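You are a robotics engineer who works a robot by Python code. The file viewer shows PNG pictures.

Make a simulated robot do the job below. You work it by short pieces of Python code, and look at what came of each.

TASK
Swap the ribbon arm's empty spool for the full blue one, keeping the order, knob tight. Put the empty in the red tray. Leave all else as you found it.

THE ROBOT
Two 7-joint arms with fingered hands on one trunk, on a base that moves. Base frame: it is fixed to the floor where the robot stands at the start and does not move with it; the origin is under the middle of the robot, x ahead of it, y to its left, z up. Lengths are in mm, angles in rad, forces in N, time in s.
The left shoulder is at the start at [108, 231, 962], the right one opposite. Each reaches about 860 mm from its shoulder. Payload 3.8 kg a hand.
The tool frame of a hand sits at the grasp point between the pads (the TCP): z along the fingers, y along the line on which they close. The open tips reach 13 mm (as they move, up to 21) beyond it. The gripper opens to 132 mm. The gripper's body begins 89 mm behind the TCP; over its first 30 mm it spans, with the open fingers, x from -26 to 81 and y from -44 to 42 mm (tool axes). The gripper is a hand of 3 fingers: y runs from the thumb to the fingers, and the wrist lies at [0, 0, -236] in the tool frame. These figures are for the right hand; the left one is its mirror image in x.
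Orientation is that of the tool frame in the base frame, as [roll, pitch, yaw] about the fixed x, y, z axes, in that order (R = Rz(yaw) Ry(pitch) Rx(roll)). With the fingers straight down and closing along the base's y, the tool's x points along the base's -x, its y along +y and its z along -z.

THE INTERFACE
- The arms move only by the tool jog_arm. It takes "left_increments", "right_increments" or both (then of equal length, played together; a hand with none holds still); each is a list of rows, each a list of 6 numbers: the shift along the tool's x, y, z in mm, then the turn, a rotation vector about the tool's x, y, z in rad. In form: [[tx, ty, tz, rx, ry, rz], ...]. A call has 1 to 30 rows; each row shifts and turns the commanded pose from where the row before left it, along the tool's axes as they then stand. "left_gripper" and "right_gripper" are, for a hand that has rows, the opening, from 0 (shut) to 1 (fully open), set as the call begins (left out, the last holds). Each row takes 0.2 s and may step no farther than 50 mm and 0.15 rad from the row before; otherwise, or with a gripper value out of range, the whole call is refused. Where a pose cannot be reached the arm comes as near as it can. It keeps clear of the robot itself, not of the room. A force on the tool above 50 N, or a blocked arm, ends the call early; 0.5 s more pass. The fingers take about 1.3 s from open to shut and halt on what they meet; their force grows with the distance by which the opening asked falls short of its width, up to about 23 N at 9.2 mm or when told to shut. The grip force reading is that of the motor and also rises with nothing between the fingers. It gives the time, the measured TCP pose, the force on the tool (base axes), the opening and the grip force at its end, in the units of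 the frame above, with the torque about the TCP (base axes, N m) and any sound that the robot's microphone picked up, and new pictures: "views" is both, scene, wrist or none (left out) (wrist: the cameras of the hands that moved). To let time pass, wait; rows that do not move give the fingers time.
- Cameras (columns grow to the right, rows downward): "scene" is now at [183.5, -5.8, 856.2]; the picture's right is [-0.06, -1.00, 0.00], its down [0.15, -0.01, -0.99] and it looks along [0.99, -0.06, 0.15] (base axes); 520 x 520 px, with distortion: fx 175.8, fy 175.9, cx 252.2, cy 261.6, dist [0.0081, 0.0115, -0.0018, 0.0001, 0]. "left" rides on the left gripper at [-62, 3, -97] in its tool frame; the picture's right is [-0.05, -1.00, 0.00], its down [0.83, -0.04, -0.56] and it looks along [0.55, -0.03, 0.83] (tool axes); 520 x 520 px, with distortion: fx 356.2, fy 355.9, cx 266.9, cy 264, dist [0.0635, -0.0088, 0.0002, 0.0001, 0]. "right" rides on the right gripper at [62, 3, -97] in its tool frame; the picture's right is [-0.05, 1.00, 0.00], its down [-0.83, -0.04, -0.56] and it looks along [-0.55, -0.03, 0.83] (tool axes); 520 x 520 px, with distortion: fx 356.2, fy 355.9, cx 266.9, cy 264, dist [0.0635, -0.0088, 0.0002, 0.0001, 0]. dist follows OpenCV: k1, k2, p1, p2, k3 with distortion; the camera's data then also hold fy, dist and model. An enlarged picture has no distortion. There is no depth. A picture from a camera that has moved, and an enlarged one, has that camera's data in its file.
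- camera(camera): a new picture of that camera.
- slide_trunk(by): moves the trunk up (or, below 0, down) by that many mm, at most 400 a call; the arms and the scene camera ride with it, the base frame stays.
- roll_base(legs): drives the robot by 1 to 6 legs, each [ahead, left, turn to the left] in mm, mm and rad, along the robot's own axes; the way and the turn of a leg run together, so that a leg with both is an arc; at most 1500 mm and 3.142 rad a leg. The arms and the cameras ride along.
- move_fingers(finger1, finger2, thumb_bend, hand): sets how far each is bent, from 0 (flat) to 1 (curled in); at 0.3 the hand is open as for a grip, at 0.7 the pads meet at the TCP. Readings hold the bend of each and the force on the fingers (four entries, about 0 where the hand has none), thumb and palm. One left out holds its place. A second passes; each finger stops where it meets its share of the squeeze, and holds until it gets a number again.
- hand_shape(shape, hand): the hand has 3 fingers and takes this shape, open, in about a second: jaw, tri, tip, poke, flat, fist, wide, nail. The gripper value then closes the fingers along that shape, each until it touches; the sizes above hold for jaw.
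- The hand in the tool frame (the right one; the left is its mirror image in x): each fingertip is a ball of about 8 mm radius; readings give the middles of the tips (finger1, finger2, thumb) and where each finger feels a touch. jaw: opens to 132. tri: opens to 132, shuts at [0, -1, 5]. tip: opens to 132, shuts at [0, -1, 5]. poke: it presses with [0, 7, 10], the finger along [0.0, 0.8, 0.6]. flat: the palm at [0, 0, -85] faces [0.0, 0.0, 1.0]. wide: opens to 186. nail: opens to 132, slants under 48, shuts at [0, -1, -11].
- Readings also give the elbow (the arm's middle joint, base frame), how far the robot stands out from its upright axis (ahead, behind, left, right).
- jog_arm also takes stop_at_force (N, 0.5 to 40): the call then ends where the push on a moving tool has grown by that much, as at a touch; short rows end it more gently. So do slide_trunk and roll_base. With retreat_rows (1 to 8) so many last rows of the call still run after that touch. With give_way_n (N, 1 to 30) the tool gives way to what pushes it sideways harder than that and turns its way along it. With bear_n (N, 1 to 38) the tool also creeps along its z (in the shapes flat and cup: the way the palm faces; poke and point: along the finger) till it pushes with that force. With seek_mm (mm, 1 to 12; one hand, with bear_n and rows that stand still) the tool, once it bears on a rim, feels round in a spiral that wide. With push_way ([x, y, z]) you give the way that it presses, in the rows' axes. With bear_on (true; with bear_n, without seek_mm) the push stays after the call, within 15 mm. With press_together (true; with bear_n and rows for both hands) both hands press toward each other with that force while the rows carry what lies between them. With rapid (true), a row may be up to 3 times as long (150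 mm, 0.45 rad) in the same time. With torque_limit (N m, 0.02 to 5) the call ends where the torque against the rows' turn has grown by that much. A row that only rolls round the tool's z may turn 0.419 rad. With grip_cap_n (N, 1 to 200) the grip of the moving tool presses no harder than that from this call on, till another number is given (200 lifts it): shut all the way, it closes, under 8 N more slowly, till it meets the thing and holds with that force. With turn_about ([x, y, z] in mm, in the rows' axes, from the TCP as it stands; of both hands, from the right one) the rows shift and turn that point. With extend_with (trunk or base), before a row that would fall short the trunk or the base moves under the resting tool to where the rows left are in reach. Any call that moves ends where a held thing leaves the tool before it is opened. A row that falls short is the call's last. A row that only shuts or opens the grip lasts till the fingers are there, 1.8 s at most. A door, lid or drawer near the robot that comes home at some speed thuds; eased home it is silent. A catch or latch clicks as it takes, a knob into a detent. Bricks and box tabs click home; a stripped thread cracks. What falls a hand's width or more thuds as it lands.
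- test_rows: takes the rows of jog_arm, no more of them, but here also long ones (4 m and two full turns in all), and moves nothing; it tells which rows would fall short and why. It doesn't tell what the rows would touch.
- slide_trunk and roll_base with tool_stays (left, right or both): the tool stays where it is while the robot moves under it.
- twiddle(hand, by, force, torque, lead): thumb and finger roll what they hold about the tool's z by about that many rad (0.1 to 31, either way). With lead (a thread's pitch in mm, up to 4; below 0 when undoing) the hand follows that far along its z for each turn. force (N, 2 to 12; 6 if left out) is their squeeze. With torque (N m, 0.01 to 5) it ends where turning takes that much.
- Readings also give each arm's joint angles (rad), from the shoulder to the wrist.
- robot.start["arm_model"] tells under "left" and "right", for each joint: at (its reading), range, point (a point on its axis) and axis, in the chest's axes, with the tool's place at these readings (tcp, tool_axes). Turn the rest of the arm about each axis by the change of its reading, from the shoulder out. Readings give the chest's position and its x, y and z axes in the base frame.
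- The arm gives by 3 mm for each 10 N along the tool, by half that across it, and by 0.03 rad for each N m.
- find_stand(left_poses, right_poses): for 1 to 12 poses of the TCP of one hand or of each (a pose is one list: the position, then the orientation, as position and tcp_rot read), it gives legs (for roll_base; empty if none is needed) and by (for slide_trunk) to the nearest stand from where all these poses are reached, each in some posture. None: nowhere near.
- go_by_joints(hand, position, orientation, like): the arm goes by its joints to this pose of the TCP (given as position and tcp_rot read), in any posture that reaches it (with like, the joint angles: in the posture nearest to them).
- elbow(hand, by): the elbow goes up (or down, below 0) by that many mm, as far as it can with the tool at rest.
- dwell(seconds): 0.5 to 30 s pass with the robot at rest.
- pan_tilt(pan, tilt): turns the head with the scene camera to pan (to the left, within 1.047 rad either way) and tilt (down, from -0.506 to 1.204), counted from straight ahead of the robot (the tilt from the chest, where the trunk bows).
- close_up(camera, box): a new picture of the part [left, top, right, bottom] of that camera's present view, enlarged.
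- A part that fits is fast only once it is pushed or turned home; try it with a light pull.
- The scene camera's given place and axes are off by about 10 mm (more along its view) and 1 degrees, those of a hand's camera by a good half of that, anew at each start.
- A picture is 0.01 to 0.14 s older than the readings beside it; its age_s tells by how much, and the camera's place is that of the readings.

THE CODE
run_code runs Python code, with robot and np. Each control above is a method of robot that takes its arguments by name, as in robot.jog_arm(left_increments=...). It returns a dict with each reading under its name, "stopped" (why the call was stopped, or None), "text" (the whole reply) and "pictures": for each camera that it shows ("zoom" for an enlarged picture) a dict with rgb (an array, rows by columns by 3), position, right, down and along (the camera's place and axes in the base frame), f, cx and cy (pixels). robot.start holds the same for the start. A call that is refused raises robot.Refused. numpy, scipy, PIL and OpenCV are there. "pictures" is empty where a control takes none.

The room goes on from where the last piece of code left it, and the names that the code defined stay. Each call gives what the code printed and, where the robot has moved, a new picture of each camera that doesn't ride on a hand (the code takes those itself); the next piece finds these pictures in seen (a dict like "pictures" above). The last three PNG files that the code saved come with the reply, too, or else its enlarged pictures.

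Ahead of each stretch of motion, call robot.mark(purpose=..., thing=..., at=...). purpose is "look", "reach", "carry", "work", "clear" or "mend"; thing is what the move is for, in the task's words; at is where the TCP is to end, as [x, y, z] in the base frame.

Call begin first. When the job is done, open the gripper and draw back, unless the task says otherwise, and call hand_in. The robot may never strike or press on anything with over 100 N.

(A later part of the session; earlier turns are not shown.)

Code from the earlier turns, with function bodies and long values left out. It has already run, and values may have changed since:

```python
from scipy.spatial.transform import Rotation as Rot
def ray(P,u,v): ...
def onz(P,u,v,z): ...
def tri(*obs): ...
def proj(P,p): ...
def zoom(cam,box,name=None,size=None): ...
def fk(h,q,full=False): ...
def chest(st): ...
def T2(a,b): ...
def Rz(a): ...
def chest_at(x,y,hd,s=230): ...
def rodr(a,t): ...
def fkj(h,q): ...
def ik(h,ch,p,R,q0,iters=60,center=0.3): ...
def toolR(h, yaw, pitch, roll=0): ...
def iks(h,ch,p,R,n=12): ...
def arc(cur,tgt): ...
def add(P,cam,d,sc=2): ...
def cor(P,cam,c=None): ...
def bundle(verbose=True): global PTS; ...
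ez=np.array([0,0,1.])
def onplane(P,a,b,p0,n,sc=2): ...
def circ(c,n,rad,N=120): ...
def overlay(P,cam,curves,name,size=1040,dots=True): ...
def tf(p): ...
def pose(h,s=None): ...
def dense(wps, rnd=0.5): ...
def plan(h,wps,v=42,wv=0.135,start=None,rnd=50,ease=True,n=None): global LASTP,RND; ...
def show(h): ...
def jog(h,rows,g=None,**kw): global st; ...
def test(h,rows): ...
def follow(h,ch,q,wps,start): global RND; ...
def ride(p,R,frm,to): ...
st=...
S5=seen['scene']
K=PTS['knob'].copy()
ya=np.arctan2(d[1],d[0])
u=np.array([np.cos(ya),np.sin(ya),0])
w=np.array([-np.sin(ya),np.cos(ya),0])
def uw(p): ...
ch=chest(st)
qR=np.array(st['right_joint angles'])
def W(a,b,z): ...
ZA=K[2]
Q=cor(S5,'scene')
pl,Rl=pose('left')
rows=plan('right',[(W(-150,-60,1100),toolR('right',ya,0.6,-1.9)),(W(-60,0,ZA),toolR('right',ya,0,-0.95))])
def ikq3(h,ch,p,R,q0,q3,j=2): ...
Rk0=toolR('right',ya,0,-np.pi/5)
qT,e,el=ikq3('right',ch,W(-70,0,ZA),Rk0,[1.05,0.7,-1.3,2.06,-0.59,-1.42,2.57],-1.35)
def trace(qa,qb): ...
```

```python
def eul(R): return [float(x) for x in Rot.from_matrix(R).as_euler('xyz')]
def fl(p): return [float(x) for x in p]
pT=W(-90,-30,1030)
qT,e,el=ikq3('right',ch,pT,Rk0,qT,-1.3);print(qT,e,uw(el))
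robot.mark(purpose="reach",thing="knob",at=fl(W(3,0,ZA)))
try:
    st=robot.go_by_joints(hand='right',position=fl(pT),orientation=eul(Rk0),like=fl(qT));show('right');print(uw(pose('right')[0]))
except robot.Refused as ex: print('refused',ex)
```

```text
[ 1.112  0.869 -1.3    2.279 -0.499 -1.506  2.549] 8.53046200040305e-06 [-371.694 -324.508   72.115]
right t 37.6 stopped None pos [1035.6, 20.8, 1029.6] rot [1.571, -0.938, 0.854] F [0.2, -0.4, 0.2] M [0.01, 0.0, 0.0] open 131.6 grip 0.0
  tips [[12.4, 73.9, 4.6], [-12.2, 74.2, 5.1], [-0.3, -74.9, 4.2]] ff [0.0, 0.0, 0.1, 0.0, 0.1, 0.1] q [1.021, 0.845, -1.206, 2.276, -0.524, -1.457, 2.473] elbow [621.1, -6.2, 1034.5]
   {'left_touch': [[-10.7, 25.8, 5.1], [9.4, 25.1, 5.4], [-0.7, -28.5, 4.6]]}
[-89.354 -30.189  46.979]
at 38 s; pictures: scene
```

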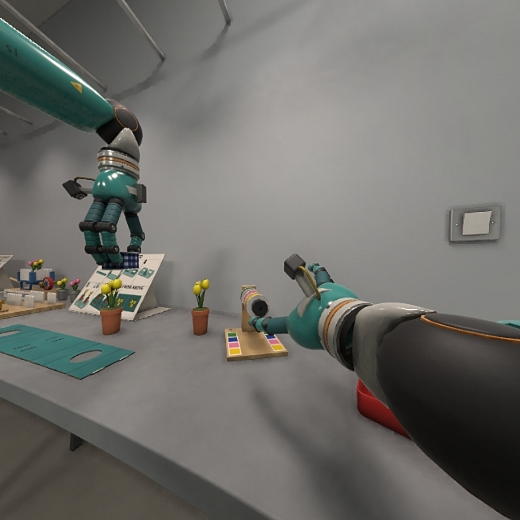

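```python
R6=robot.camera(camera='right')['pictures']['right']
cv=[(circ(K,u,19),'red'),(circ(K,u,4.6,30),'red')]+[(circ(K+a*u-2*ez,u,29),'lime') for a in [21.5]]+[([PTS[n] for n in PTS],'magenta')]
overlay(R6,'right',cv,'a.png')
c=proj(cor(R6,'right'),K);print(c)
Z6r=zoom('right',[c[0]-90,c[1]-90,c[0]+90,c[1]+90]);overlay(Z6r,'right',cv,'b.png')
```

```text
[170.556 207.898]
at 38 s; pictures: a.png, b.png
```

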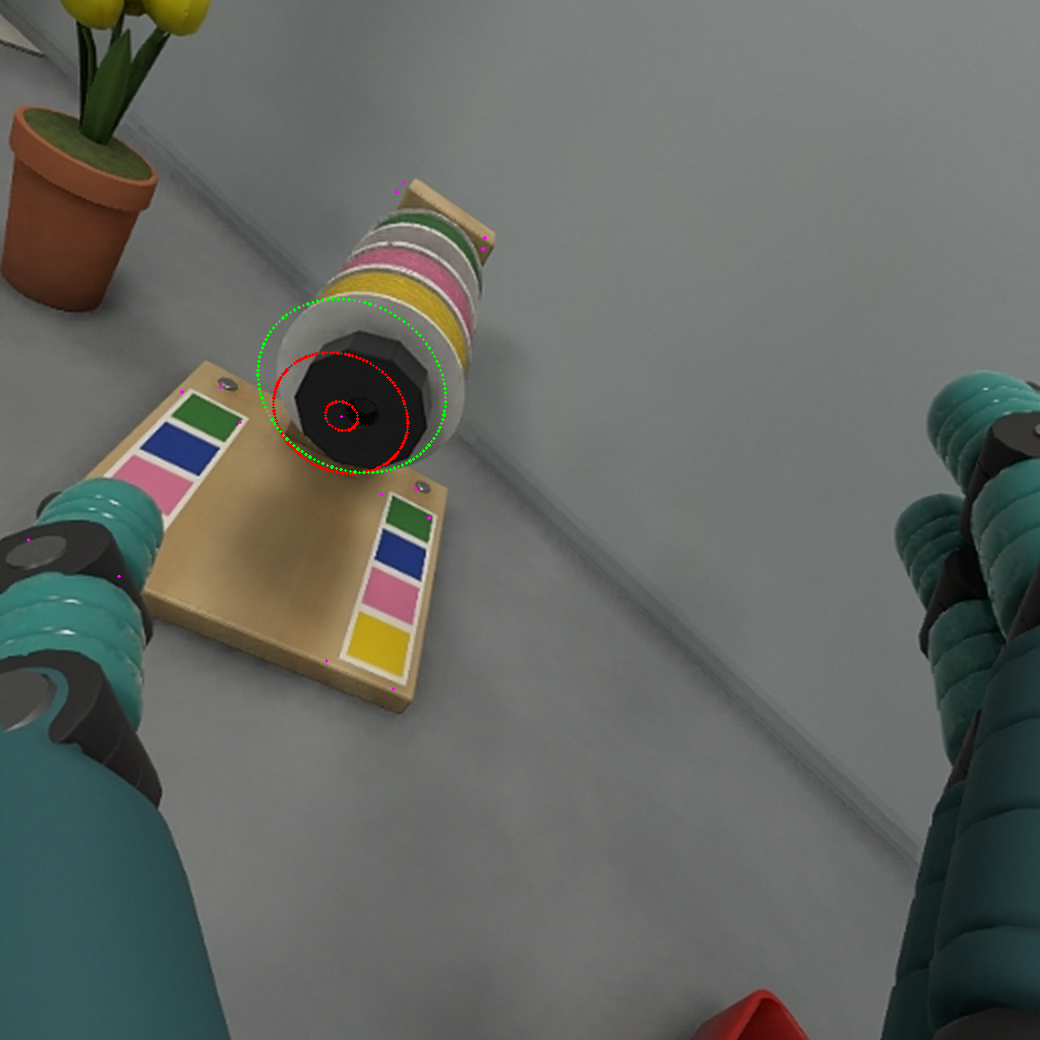

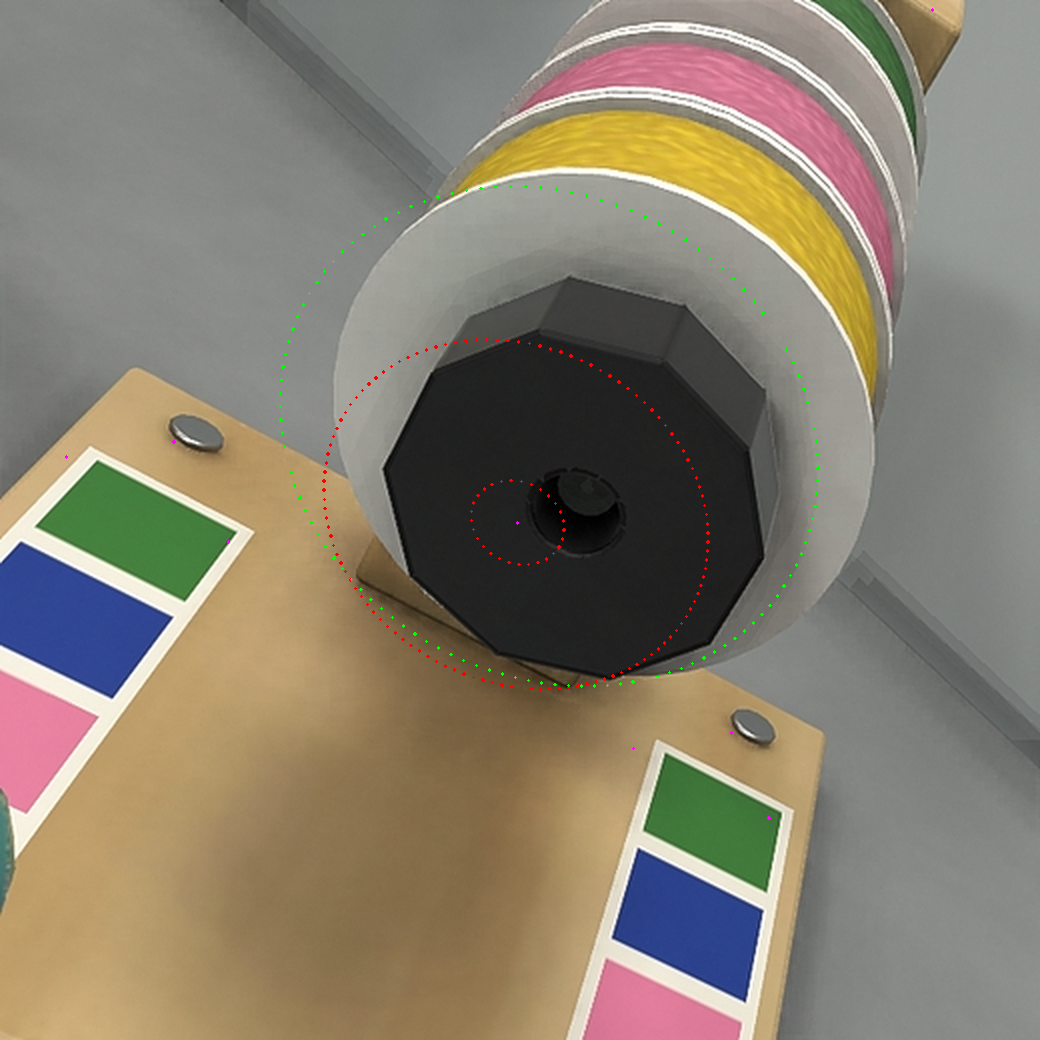

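```python
add(Z6r,'right',dict(knob=(578,512),sL=(196,431),sR=(754,725),Lbo=(90,447),Lbi=(253,530),Rbi=(658,740),Rbo=(794,810)))
add(R6,'right',dict(Rfi=(340,657),Rfo=(407,685),pLb=(415,179),pRb=(495,235)))
bundle()
def refresh():
    global K,ya,u,w,ZA
    K=PTS['knob'].copy() if 'knob' in PTS else K
    d=(PTS['Lbo']-PTS['Lfo']+PTS['Lbi']-PTS['Lfi']+PTS['Rbo']-PTS['Rfo']+PTS['Rbi']-PTS['Rfi']);ya=np.arctan2(d[1],d[0])
    u=np.array([np.cos(ya),np.sin(ya),0]);w=np.array([-np.sin(ya),np.cos(ya),0]);ZA=K[2];print(K,ya)
refresh()
def tipc(h,P,cam=None):
    p,R=pose(h);out=[]
    for t in st[h+'_fingertips']:
        c=p+R@np.array(t);out.append((circ(c,c-cor(P,cam or h)['position'],8,40),'yellow'))
    return out
cv=[(circ(K,u,19),'red'),(circ(K,u,4.6,30),'red')]+[(circ(K+a*u-2*ez,u,29),'lime') for a in [21.5]]+[([PTS[n] for n in PTS],'magenta')]
overlay(R6,'right',cv+tipc('right',R6),'a.png')
S6=robot.camera(camera='scene')['pictures']['scene']
Z6s=zoom('scene',[235,245,345,355]);overlay(Z6s,'scene',cv+tipc('right',Z6s,'scene'),'b.png')
```

```text
rms 0.7140383553630879
scene [  3.716   3.09  -10.666] [-0.106  0.124 -0.321]
left [ 2.388  1.931 -6.941] [0.212 0.428 0.061]
right [-1.588  1.337 -7.429] [0.107 0.648 0.3  ]
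Lbi [1261.6    -83.739  871.519] [0.6, 0.9, 0.1, 1.5, 0.8]
Lbo [1281.238  -61.496  871.471] [0.8, 1.0, 0.3, 0.5, 1.9, 0.1]
Lfi [1162.492    1.719  871.416] [0.6, 1.7, 0.2, 0.6, 2.3, 0.3, 1.3]
Lfo [1182.024   24.282  871.385] [0.5, 1.7, 0.2, 0.3, 2.1, 0.2, 0.7]
Rbi [1209.156 -145.307  871.552] [0.7, 1.1, 0.8, 0.2, 1.3, 0.2]
Rbo [1189.817 -167.828  871.497] [2.2, 1.5, 2.1, 1.7, 0.1, 1.2, 0.1]
Rfi [1110.089  -59.122  871.518] [0.2, 1.0, 0.7, 0.7, 0.5, 0.4, 1.1, 0.4]
Rfo [1090.387  -81.815  871.538] [0.5, 1.6, 1.9, 0.9, 0.6, 0.6, 1.4, 0.5]
blue [1615.294   18.014  889.978] [1.2, 0.2, 0.2, 0.4]
knob [1120.905  -15.483  984.438] [0.6, 1.2, 0.7, 0.9, 0.5, 0.7, 0.6, 1.4, 1.1]
pLb [1265.779 -111.674 1013.885] [0.3, 1.2, 0.4, 0.2, 2.3, 0.3]
pLf [1250.379  -98.734 1012.994] [0.7, 0.3, 0.9, 2.0]
pRb [1237.762 -144.352 1013.797] [0.7, 1.4, 0.8, 0.9, 1.2, 0.3]
pRf [1222.647 -131.749 1013.37 ] [2.1, 0.9, 0.3, 0.8]
sL [1288.786  -83.53   872.594] [0.4, 1.3, 1.1, 0.3, 0.5, 0.8, 0.4]
sR [1212.961 -171.76   872.713] [0.3, 0.9, 1.2, 0.7, 1.5, 0.1]
[1120.905  -15.483  984.438] -0.7134067162963932
at 38 s; pictures: a.png, b.png
```

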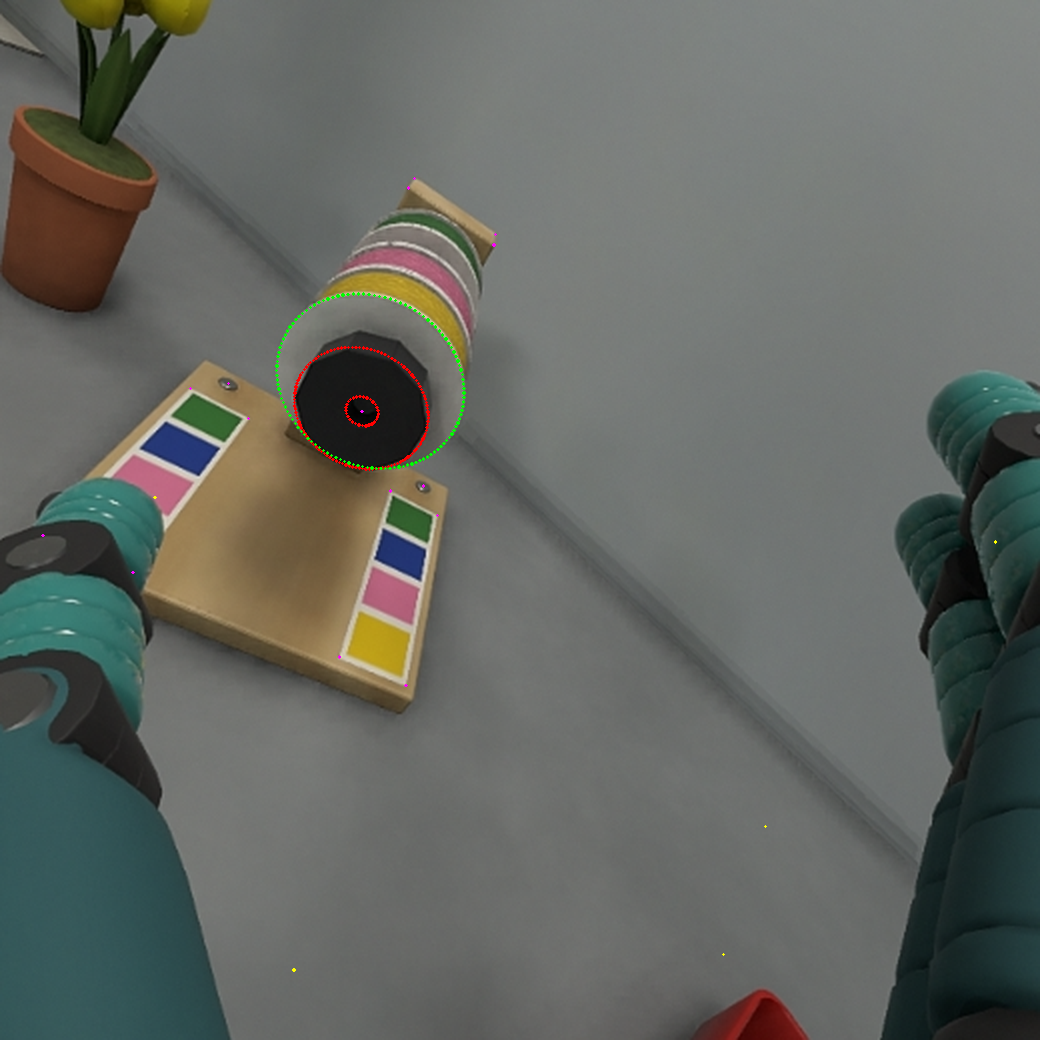

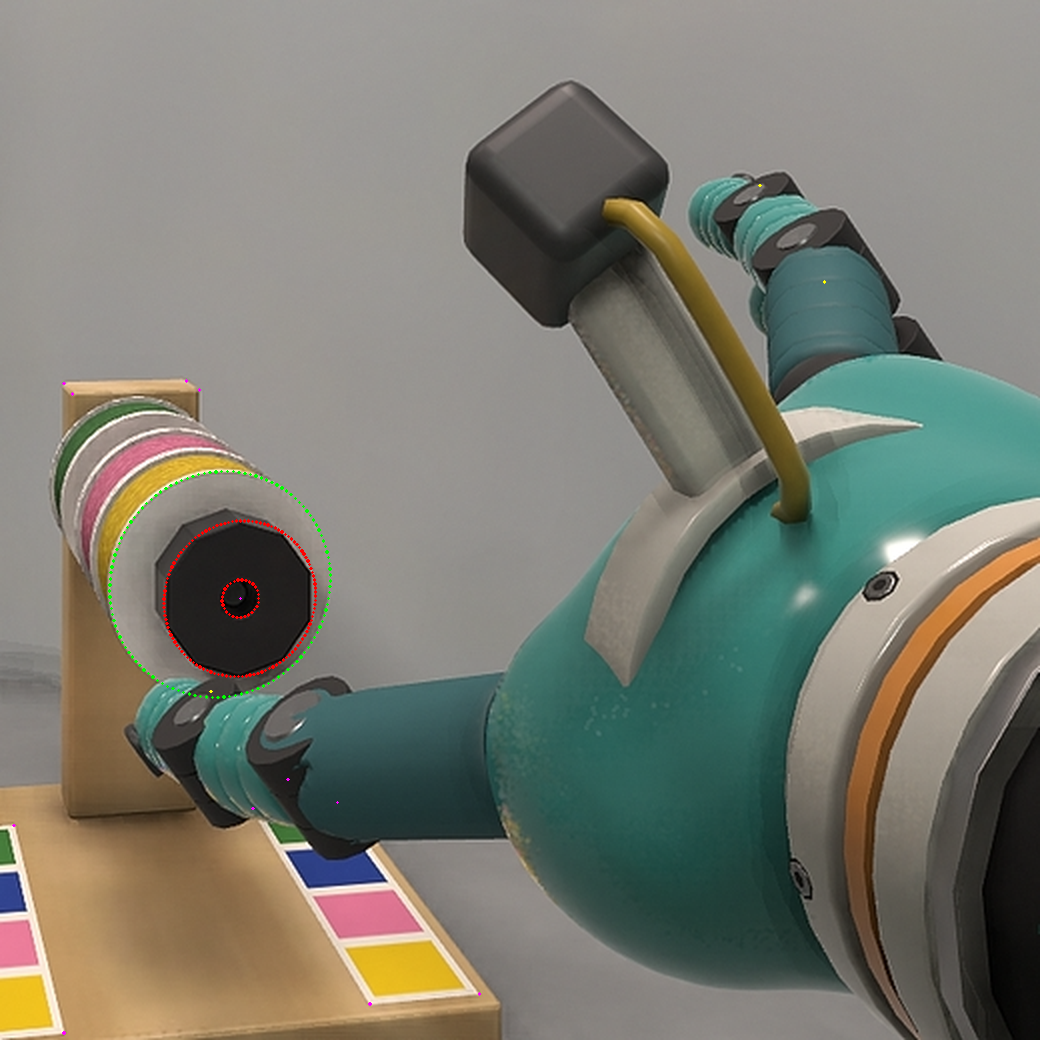

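```python
def circ(c,n,rad,N=120):
    n=np.array(n,float);n=n/np.linalg.norm(n);a=np.cross(n,[0.3,0.5,0.8]);a/=np.linalg.norm(a);b=np.cross(n,a)
    return [np.array(c)+rad*(a*np.cos(t)+b*np.sin(t)) for t in np.linspace(0,2*np.pi,N)]
overlay(R6,'right',cv+tipc('right',R6),'a.png')
overlay(Z6s,'scene',cv+tipc('right',Z6s,'scene'),'b.png')
Rk0=toolR('right',ya,0,-np.pi/5)
rows=plan('right',[(W(-45,0,ZA),Rk0),(W(3,0,ZA),Rk0)],v=20,rnd=22);test('right',rows)
```

```text
7 every row is in reach
right fingertips at the last pose, as now bent (base frame): [[1092.0, -60.0, 1038.0], [1083.0, -71.0, 1019.0], [1166.0, 27.0, 941.0]]
at 38 s; pictures: scene, a.png, b.png
```

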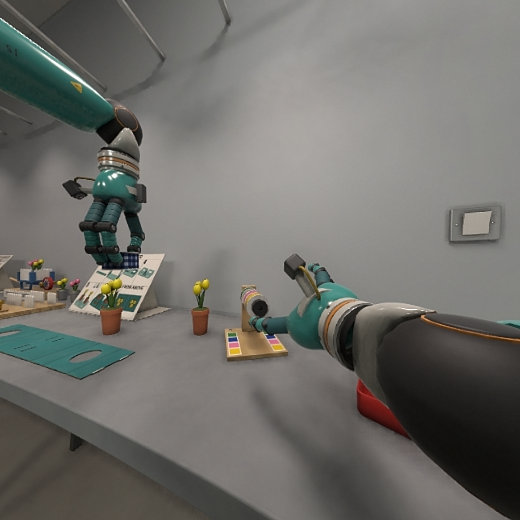

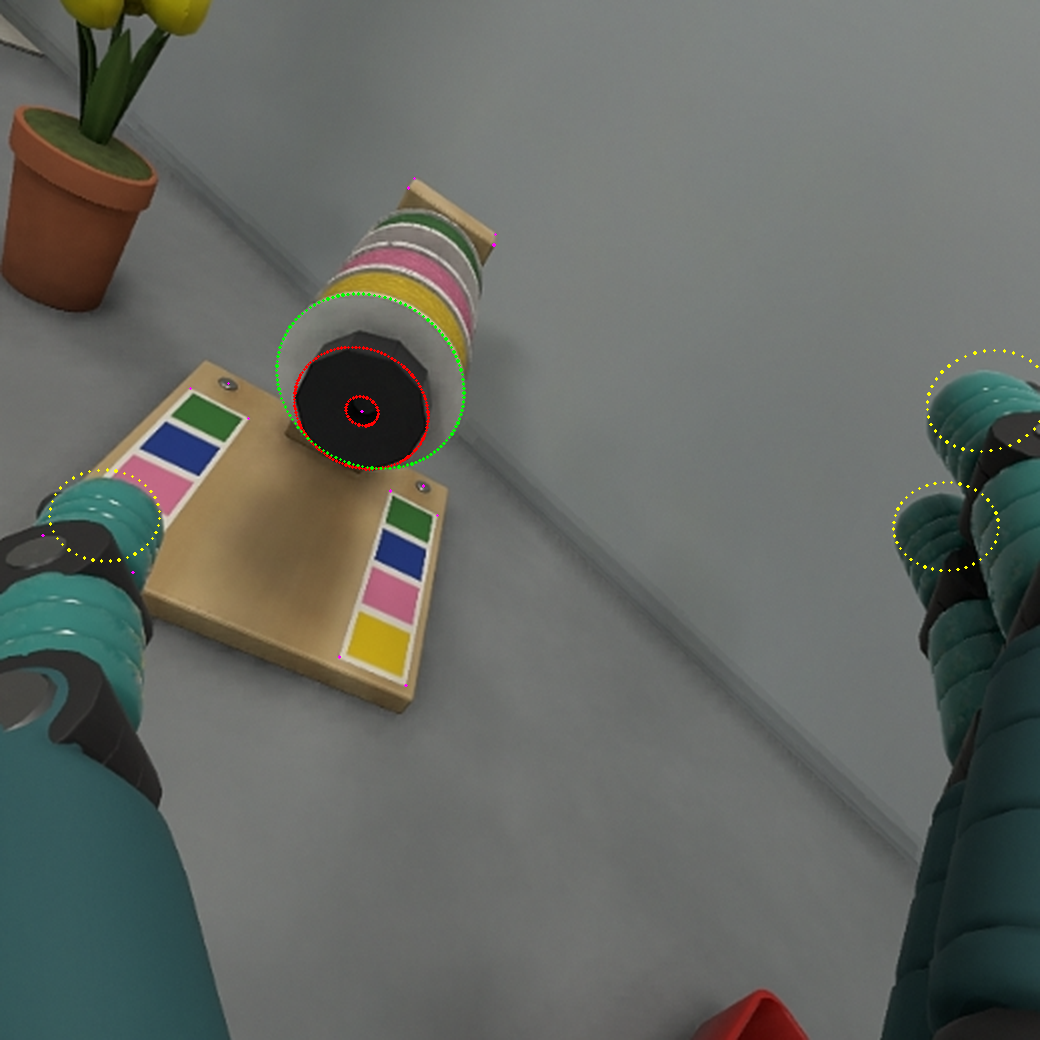

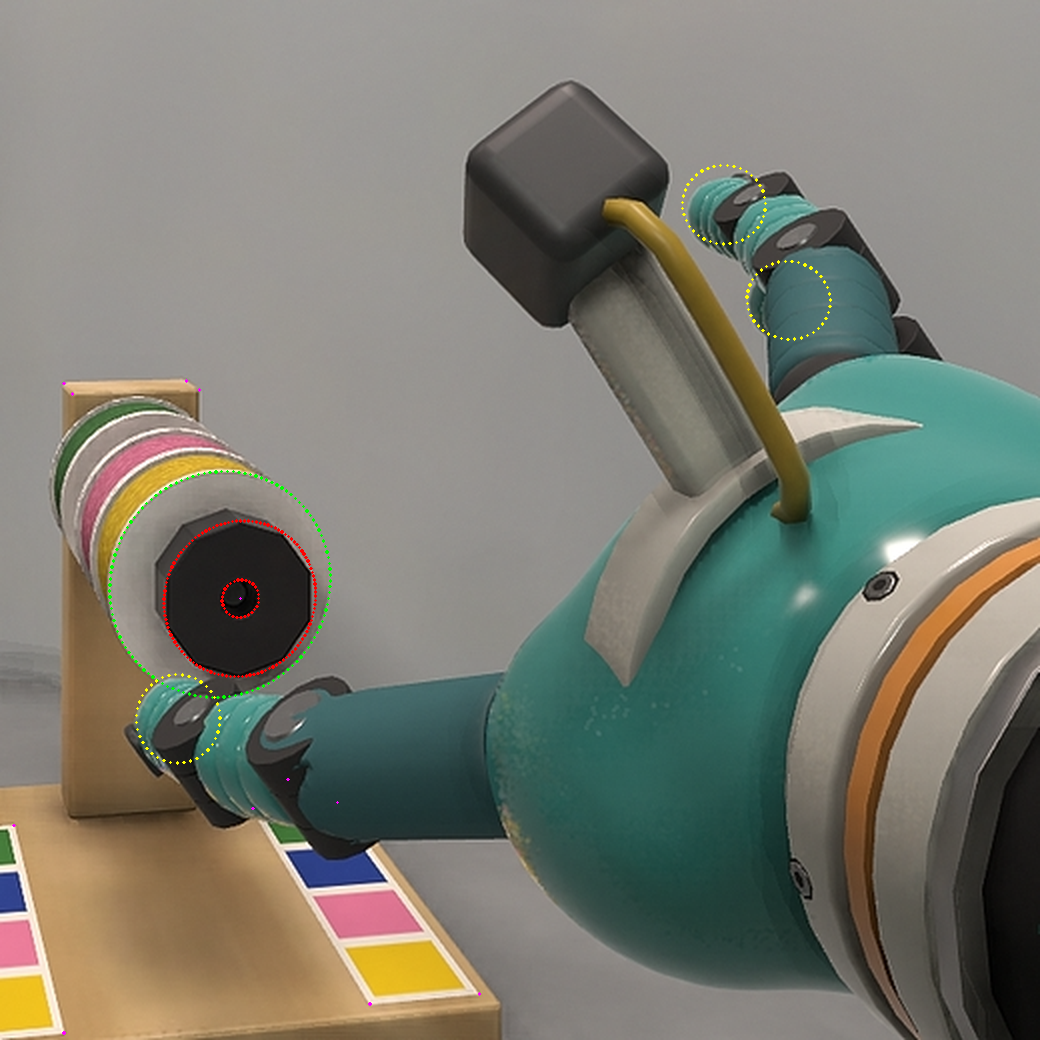

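```python
r=jog('right',rows,0.42,views='wrist');print(uw(pose('right')[0]))
R7=r['pictures']['right']
overlay(R7,'right',cv+tipc('right',R7),'a.png')
Z7l=zoom('left',[230,330,410,510]);overlay(Z7l,'left',cv+tipc('right',Z7l,'left'),'b.png')
```

```text
right t 39.5 stopped None pos [1124.3, -17.9, 986.1] rot [1.568, -0.947, 0.859] F [0.2, 0.2, -0.8] M [0.03, -0.03, -0.03] open 54.2 grip 0.1
  tips [[12.6, 33.6, 4.7], [-11.7, 34.0, 4.9], [0.0, -37.4, 4.0]] ff [0.0, 0.0, 0.0, 0.1, 0.0, 0.0] q [1.077, 0.663, -1.206, 1.855, -0.553, -1.244, 2.58] elbow [674.8, 10.0, 1015.3]
   {'left_touch': [[-10.7, 25.5, 5.5], [9.0, 24.6, 5.1], [-1.1, -29.3, 3.9]], "right joints allow a turn about the tool's z of": [1.571, -6.283]}
[4.148 0.394 1.662]
at 39 s; pictures: scene, a.png, b.png
```

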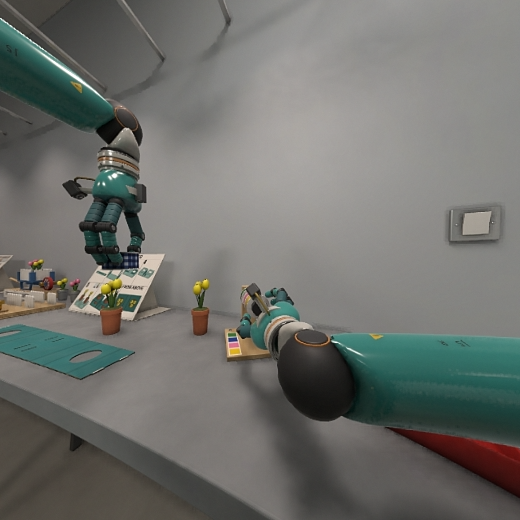

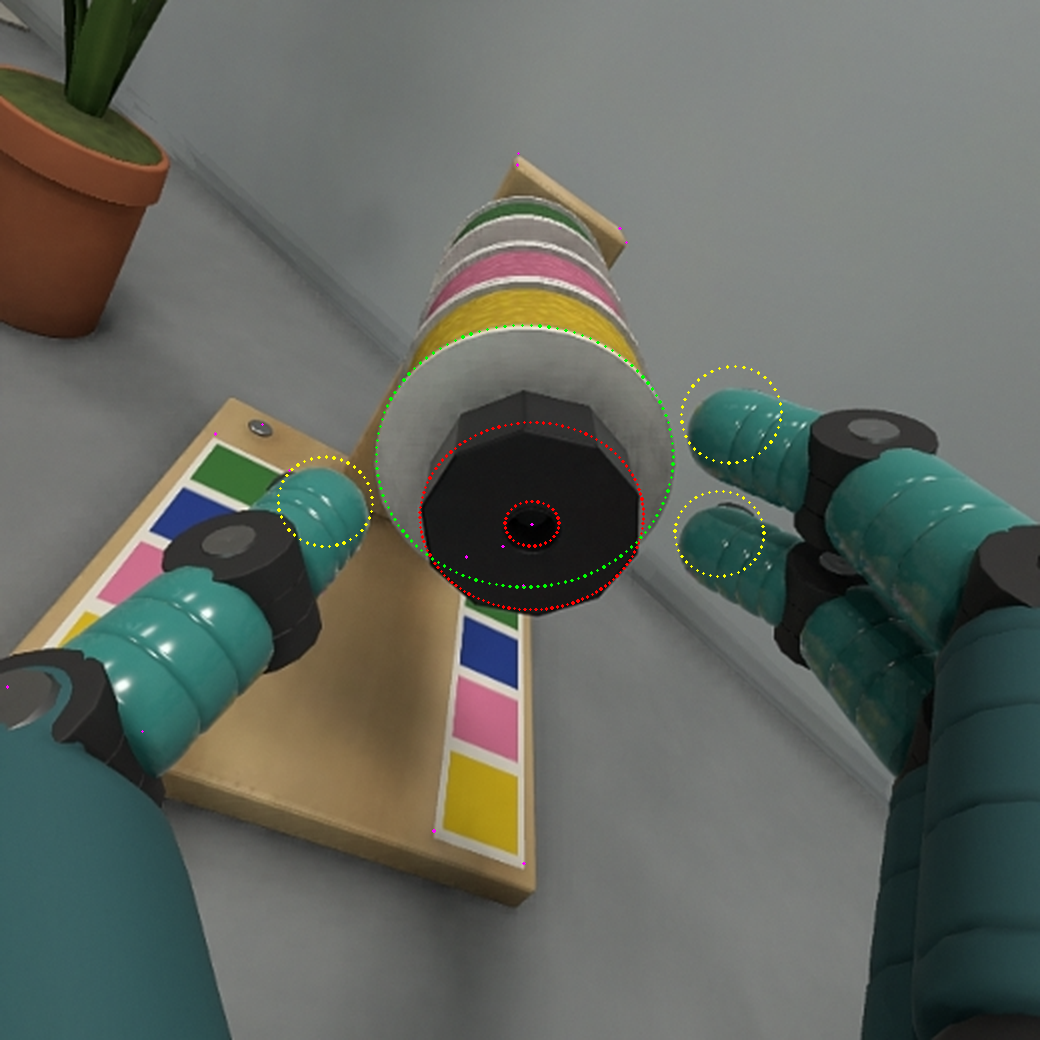

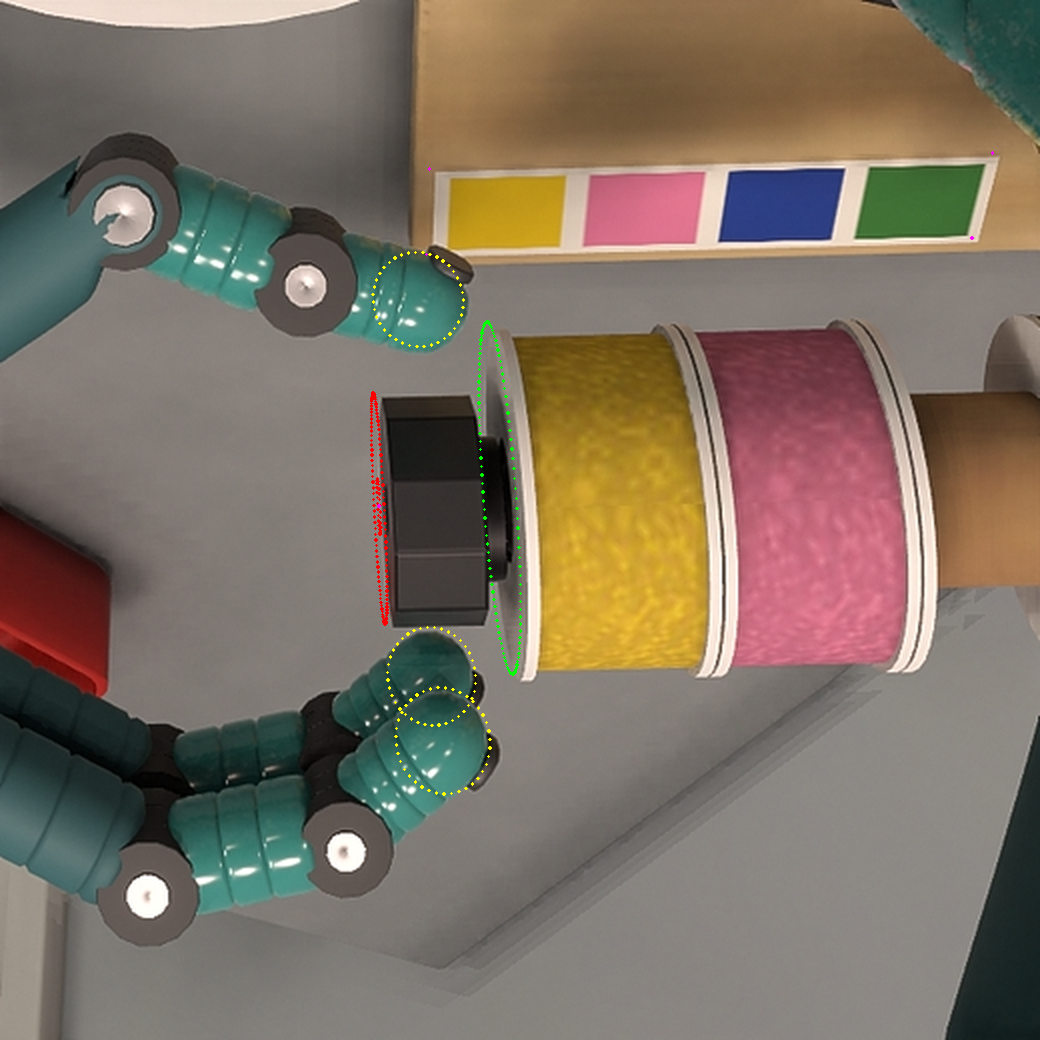

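```python
def tipcircle(h):
    T=np.array(st[h+'_fingertips'])[:,:2];A=2*(T[1:]-T[0]);b=(T[1:]**2).sum(1)-(T[0]**2).sum();c=np.linalg.solve(A,b);return c,np.linalg.norm(T[0]-c)
r=jog('right',[[-1.0,-0.3,0,0,0,0],[0]*6,[0]*6],0.0,views='wrist');print(uw(pose('right')[0]),tipcircle('right'))
R8=r['pictures']['right']
overlay(R8,'right',cv+tipc('right',R8),'a.png')
Z8l=zoom('left',[250,370,350,470]);overlay(Z8l,'left',[],'b.png')
```

```text
right t 40.6 stopped None pos [1123.9, -17.6, 984.7] rot [1.568, -0.947, 0.857] F [-0.5, 0.2, 0.2] M [0.0, -0.03, 0.01] open 29.4 grip 3.7
  tips [[12.5, 23.4, 4.9], [-11.3, 23.2, 4.3], [-0.9, -24.6, 5.3]] ff [0.7, 0.9, 0.0, 0.0, 1.8, 0.0] q [1.073, 0.661, -1.208, 1.852, -0.557, -1.241, 2.581] elbow [677.9, 11.2, 1013.8]
   {'left_mean force': [-0.11, 0.12, -0.21], 'left_touch': [[-10.8, 25.7, 4.9], [9.8, 24.3, 4.8], [-1.6, -29.7, 3.1]], 'right_mean force': [-0.02, 0.07, -0.05], 'right_touch': [[7.8, 16.7, 5.7], [-10.3, 16.2, 5.8], [-1.4, -18.3, 6.1]], "right joints allow a turn about the tool's z of": [1.571, -6.283]}
[3.65  0.359 0.262] (array([0.789, 0.799]), np.float64(25.454982522101357))
at 41 s; pictures: scene, a.png, b.png
```

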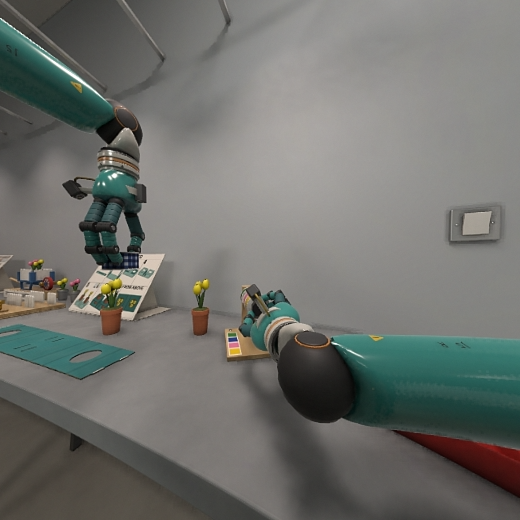

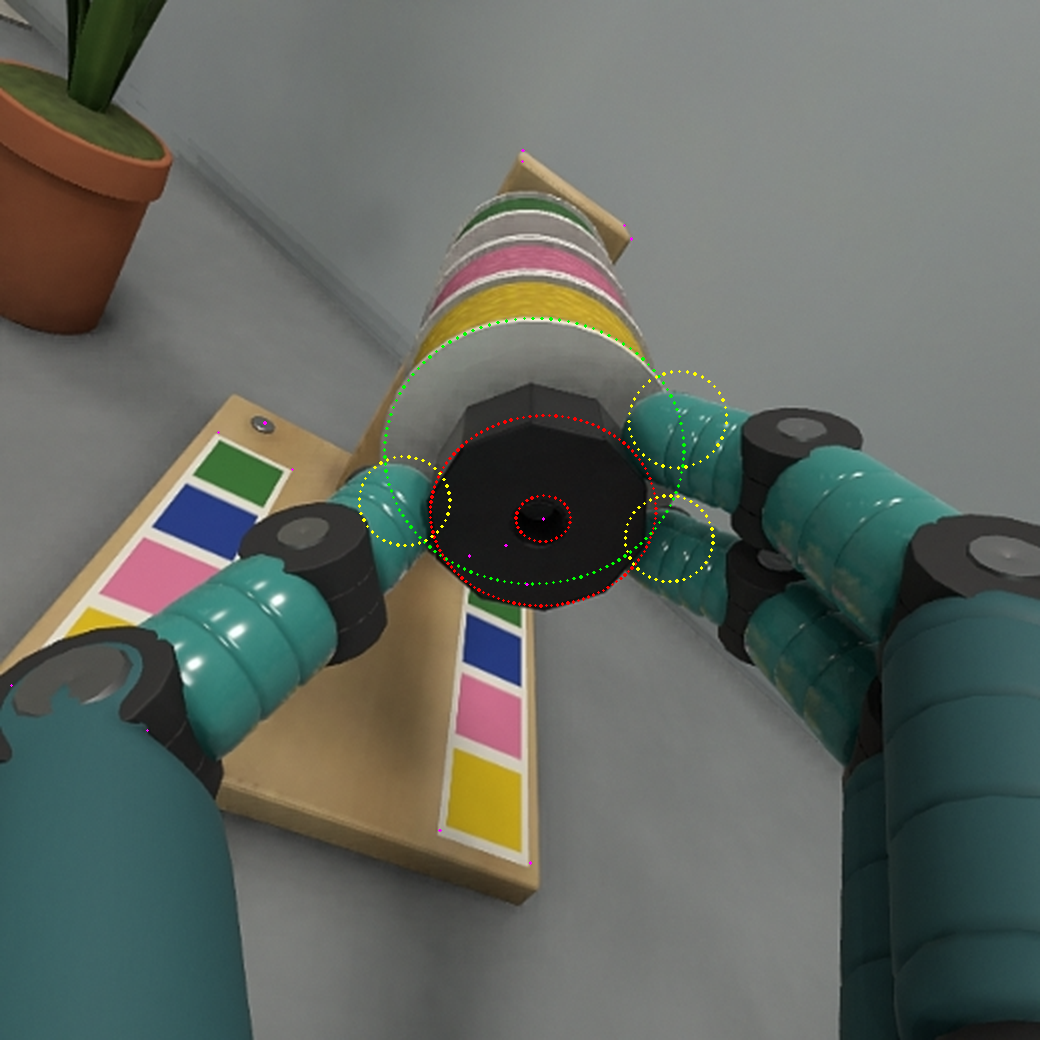

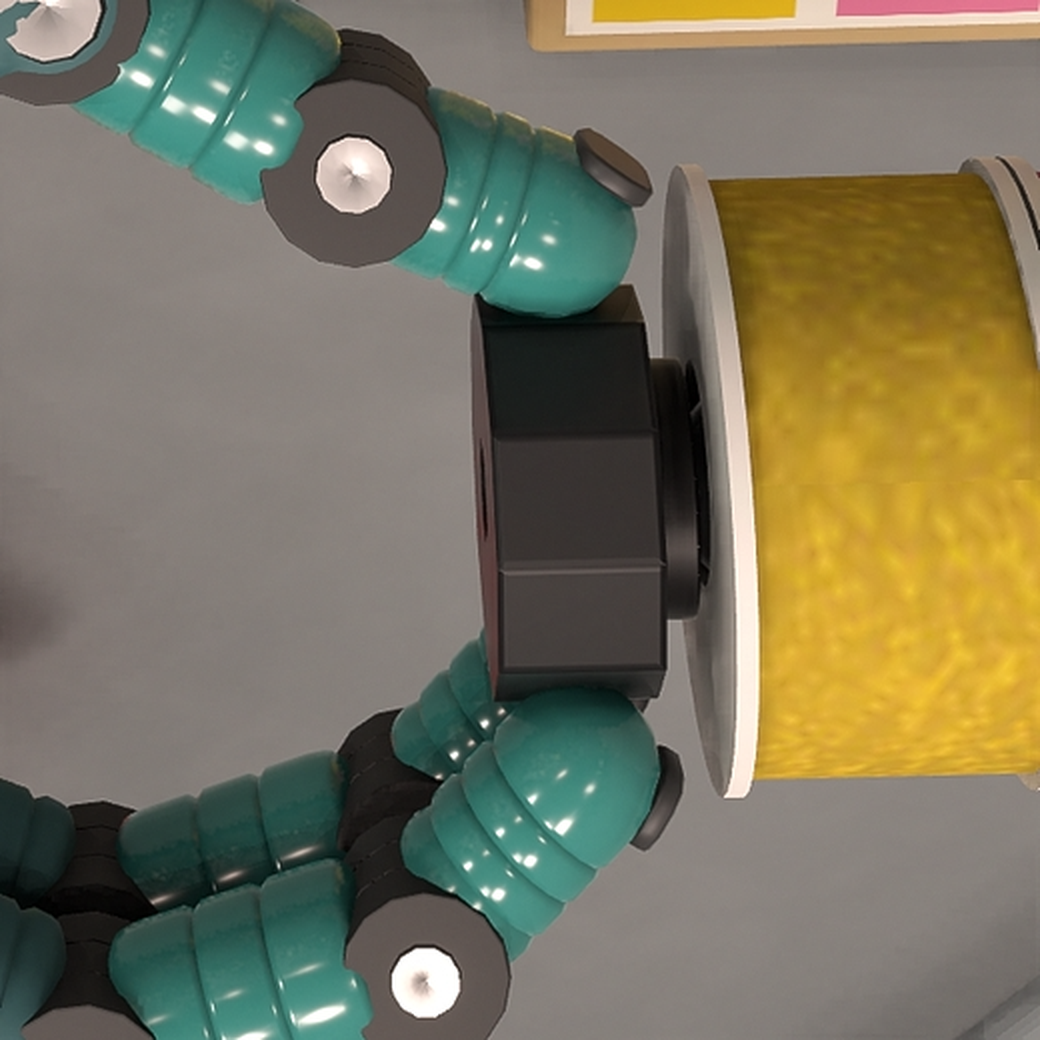

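```python
robot.mark(purpose="work",thing="knob",at=fl(W(1,0,ZA)))
r=jog('right',[[0]*6,[0,0,0,0,0,-0.05],[0,0,0,0,0,-0.06]],0.0,torque_limit=1.0,views='wrist');print(uw(pose('right')[0]),tipcircle('right'),'Mz',np.array(st['right_moment'])@u)
overlay(r['pictures']['right'],'right',[],'a.png')
```

```text
right t 41.5 stopped None pos [1125.0, -16.8, 983.4] rot [1.569, -0.845, 0.855] F [3.4, -0.8, 2.3] M [0.17, -0.17, -0.04] open 29.0 grip 23.2
  tips [[11.6, 21.0, 5.0], [-12.7, 21.1, 4.6], [0.0, -23.9, 4.6]] ff [8.9, 11.0, 0.1, 0.0, 22.2, 0.0] q [1.108, 0.672, -1.251, 1.848, -0.541, -1.26, 2.513] elbow [680.5, 6.1, 1025.7]
   {'left_touch': [[-10.6, 26.0, 5.0], [8.8, 25.2, 4.7], [-0.7, -29.4, 4.0]], 'right_touch': [[9.2, 16.2, 5.3], [-9.9, 15.7, 5.0], [-1.5, -18.4, 4.3]], "right joints allow a turn about the tool's z of": [1.745, -6.283]}
[ 3.958  1.684 -1.038] (array([-0.636,  0.213]), np.float64(24.121067836812074)) Mz 0.23979356361130877
at 42 s; pictures: scene, a.png
```

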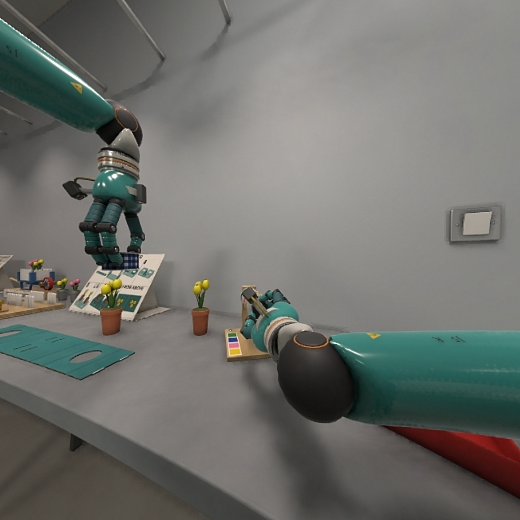

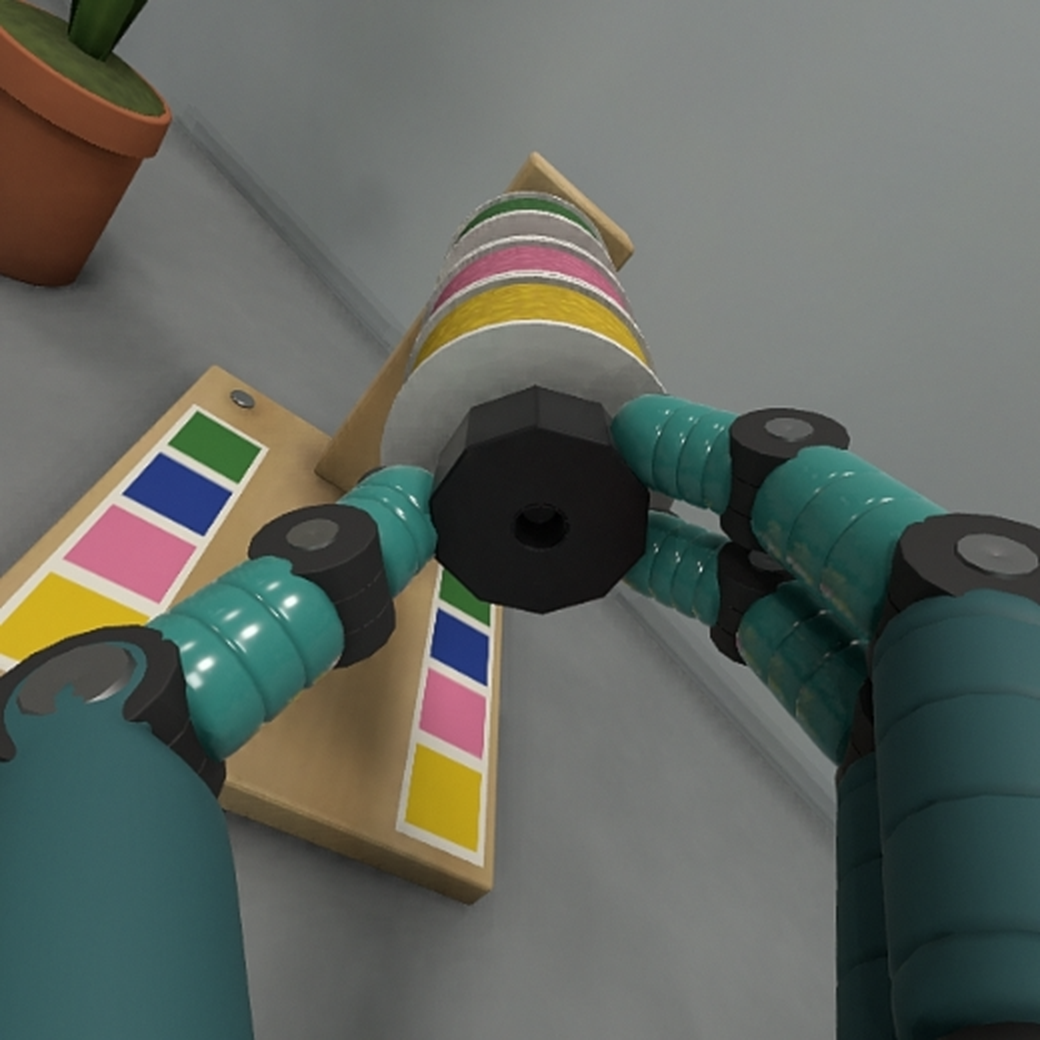

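```python
def rollrows(ang,lead=0.0,step=0.41):
    n=int(np.ceil(abs(ang)/step+0.9));wt=np.ones(n);wt[0]=.55;wt[-1]=.55;a=ang*wt/wt.sum()
    return [[0,0,float(lead*x/(2*np.pi)),0,0,float(x)] for x in a]
def rep():
    p,R=pose('right');print('uw',uw(p),'tipc',tipcircle('right'),'Fu',np.round(np.array(st['right_ft_force'])@u,1),'Mu',np.round(np.array(st['right_moment'])@u,3),'axis err',np.round([R[:,2]@w,R[2,2]],4),'roll',round(float(np.arctan2(-R[:,0]@w,R[2,0])),3))
r=jog('right',rollrows(-4.917,2.0),torque_limit=1.0,views='wrist');rep()
overlay(r['pictures']['right'],'right',[],'a.png')
Z9l=zoom('left',[250,370,350,470]);overlay(Z9l,'left',[],'b.png')
```

```text
right t 44.5 stopped None pos [1122.9, -15.1, 986.2] rot [-1.573, -0.946, -2.277] F [3.7, 1.4, 1.4] M [0.01, 0.02, -0.02] open 29.1 grip 23.2
  tips [[11.6, 20.5, 4.8], [-12.7, 21.1, 4.6], [0.0, -23.9, 4.6]] ff [9.2, 11.0, 0.1, 0.1, 22.3, 0.0] q [1.897, 0.536, -2.227, 1.85, -0.096, -1.546, -1.587] elbow [802.0, 29.2, 1224.6]
   {'left_touch': [[-10.5, 26.4, 4.7], [9.1, 24.7, 5.9], [-0.7, -28.9, 4.0]], 'right_touch': [[8.9, 16.1, 4.7], [-10.4, 16.2, 5.4], [-1.6, -18.4, 4.1]], "right joints allow a turn about the tool's z of": [6.283, -1.745]}
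uw [1.258 1.595 1.762] tipc (array([-1.061,  0.093]), np.float64(24.016051640258627)) Fu 1.9 Mu -0.006 axis err [ 0.005 -0.001] roll 0.625
at 44 s; pictures: scene, a.png, b.png
```

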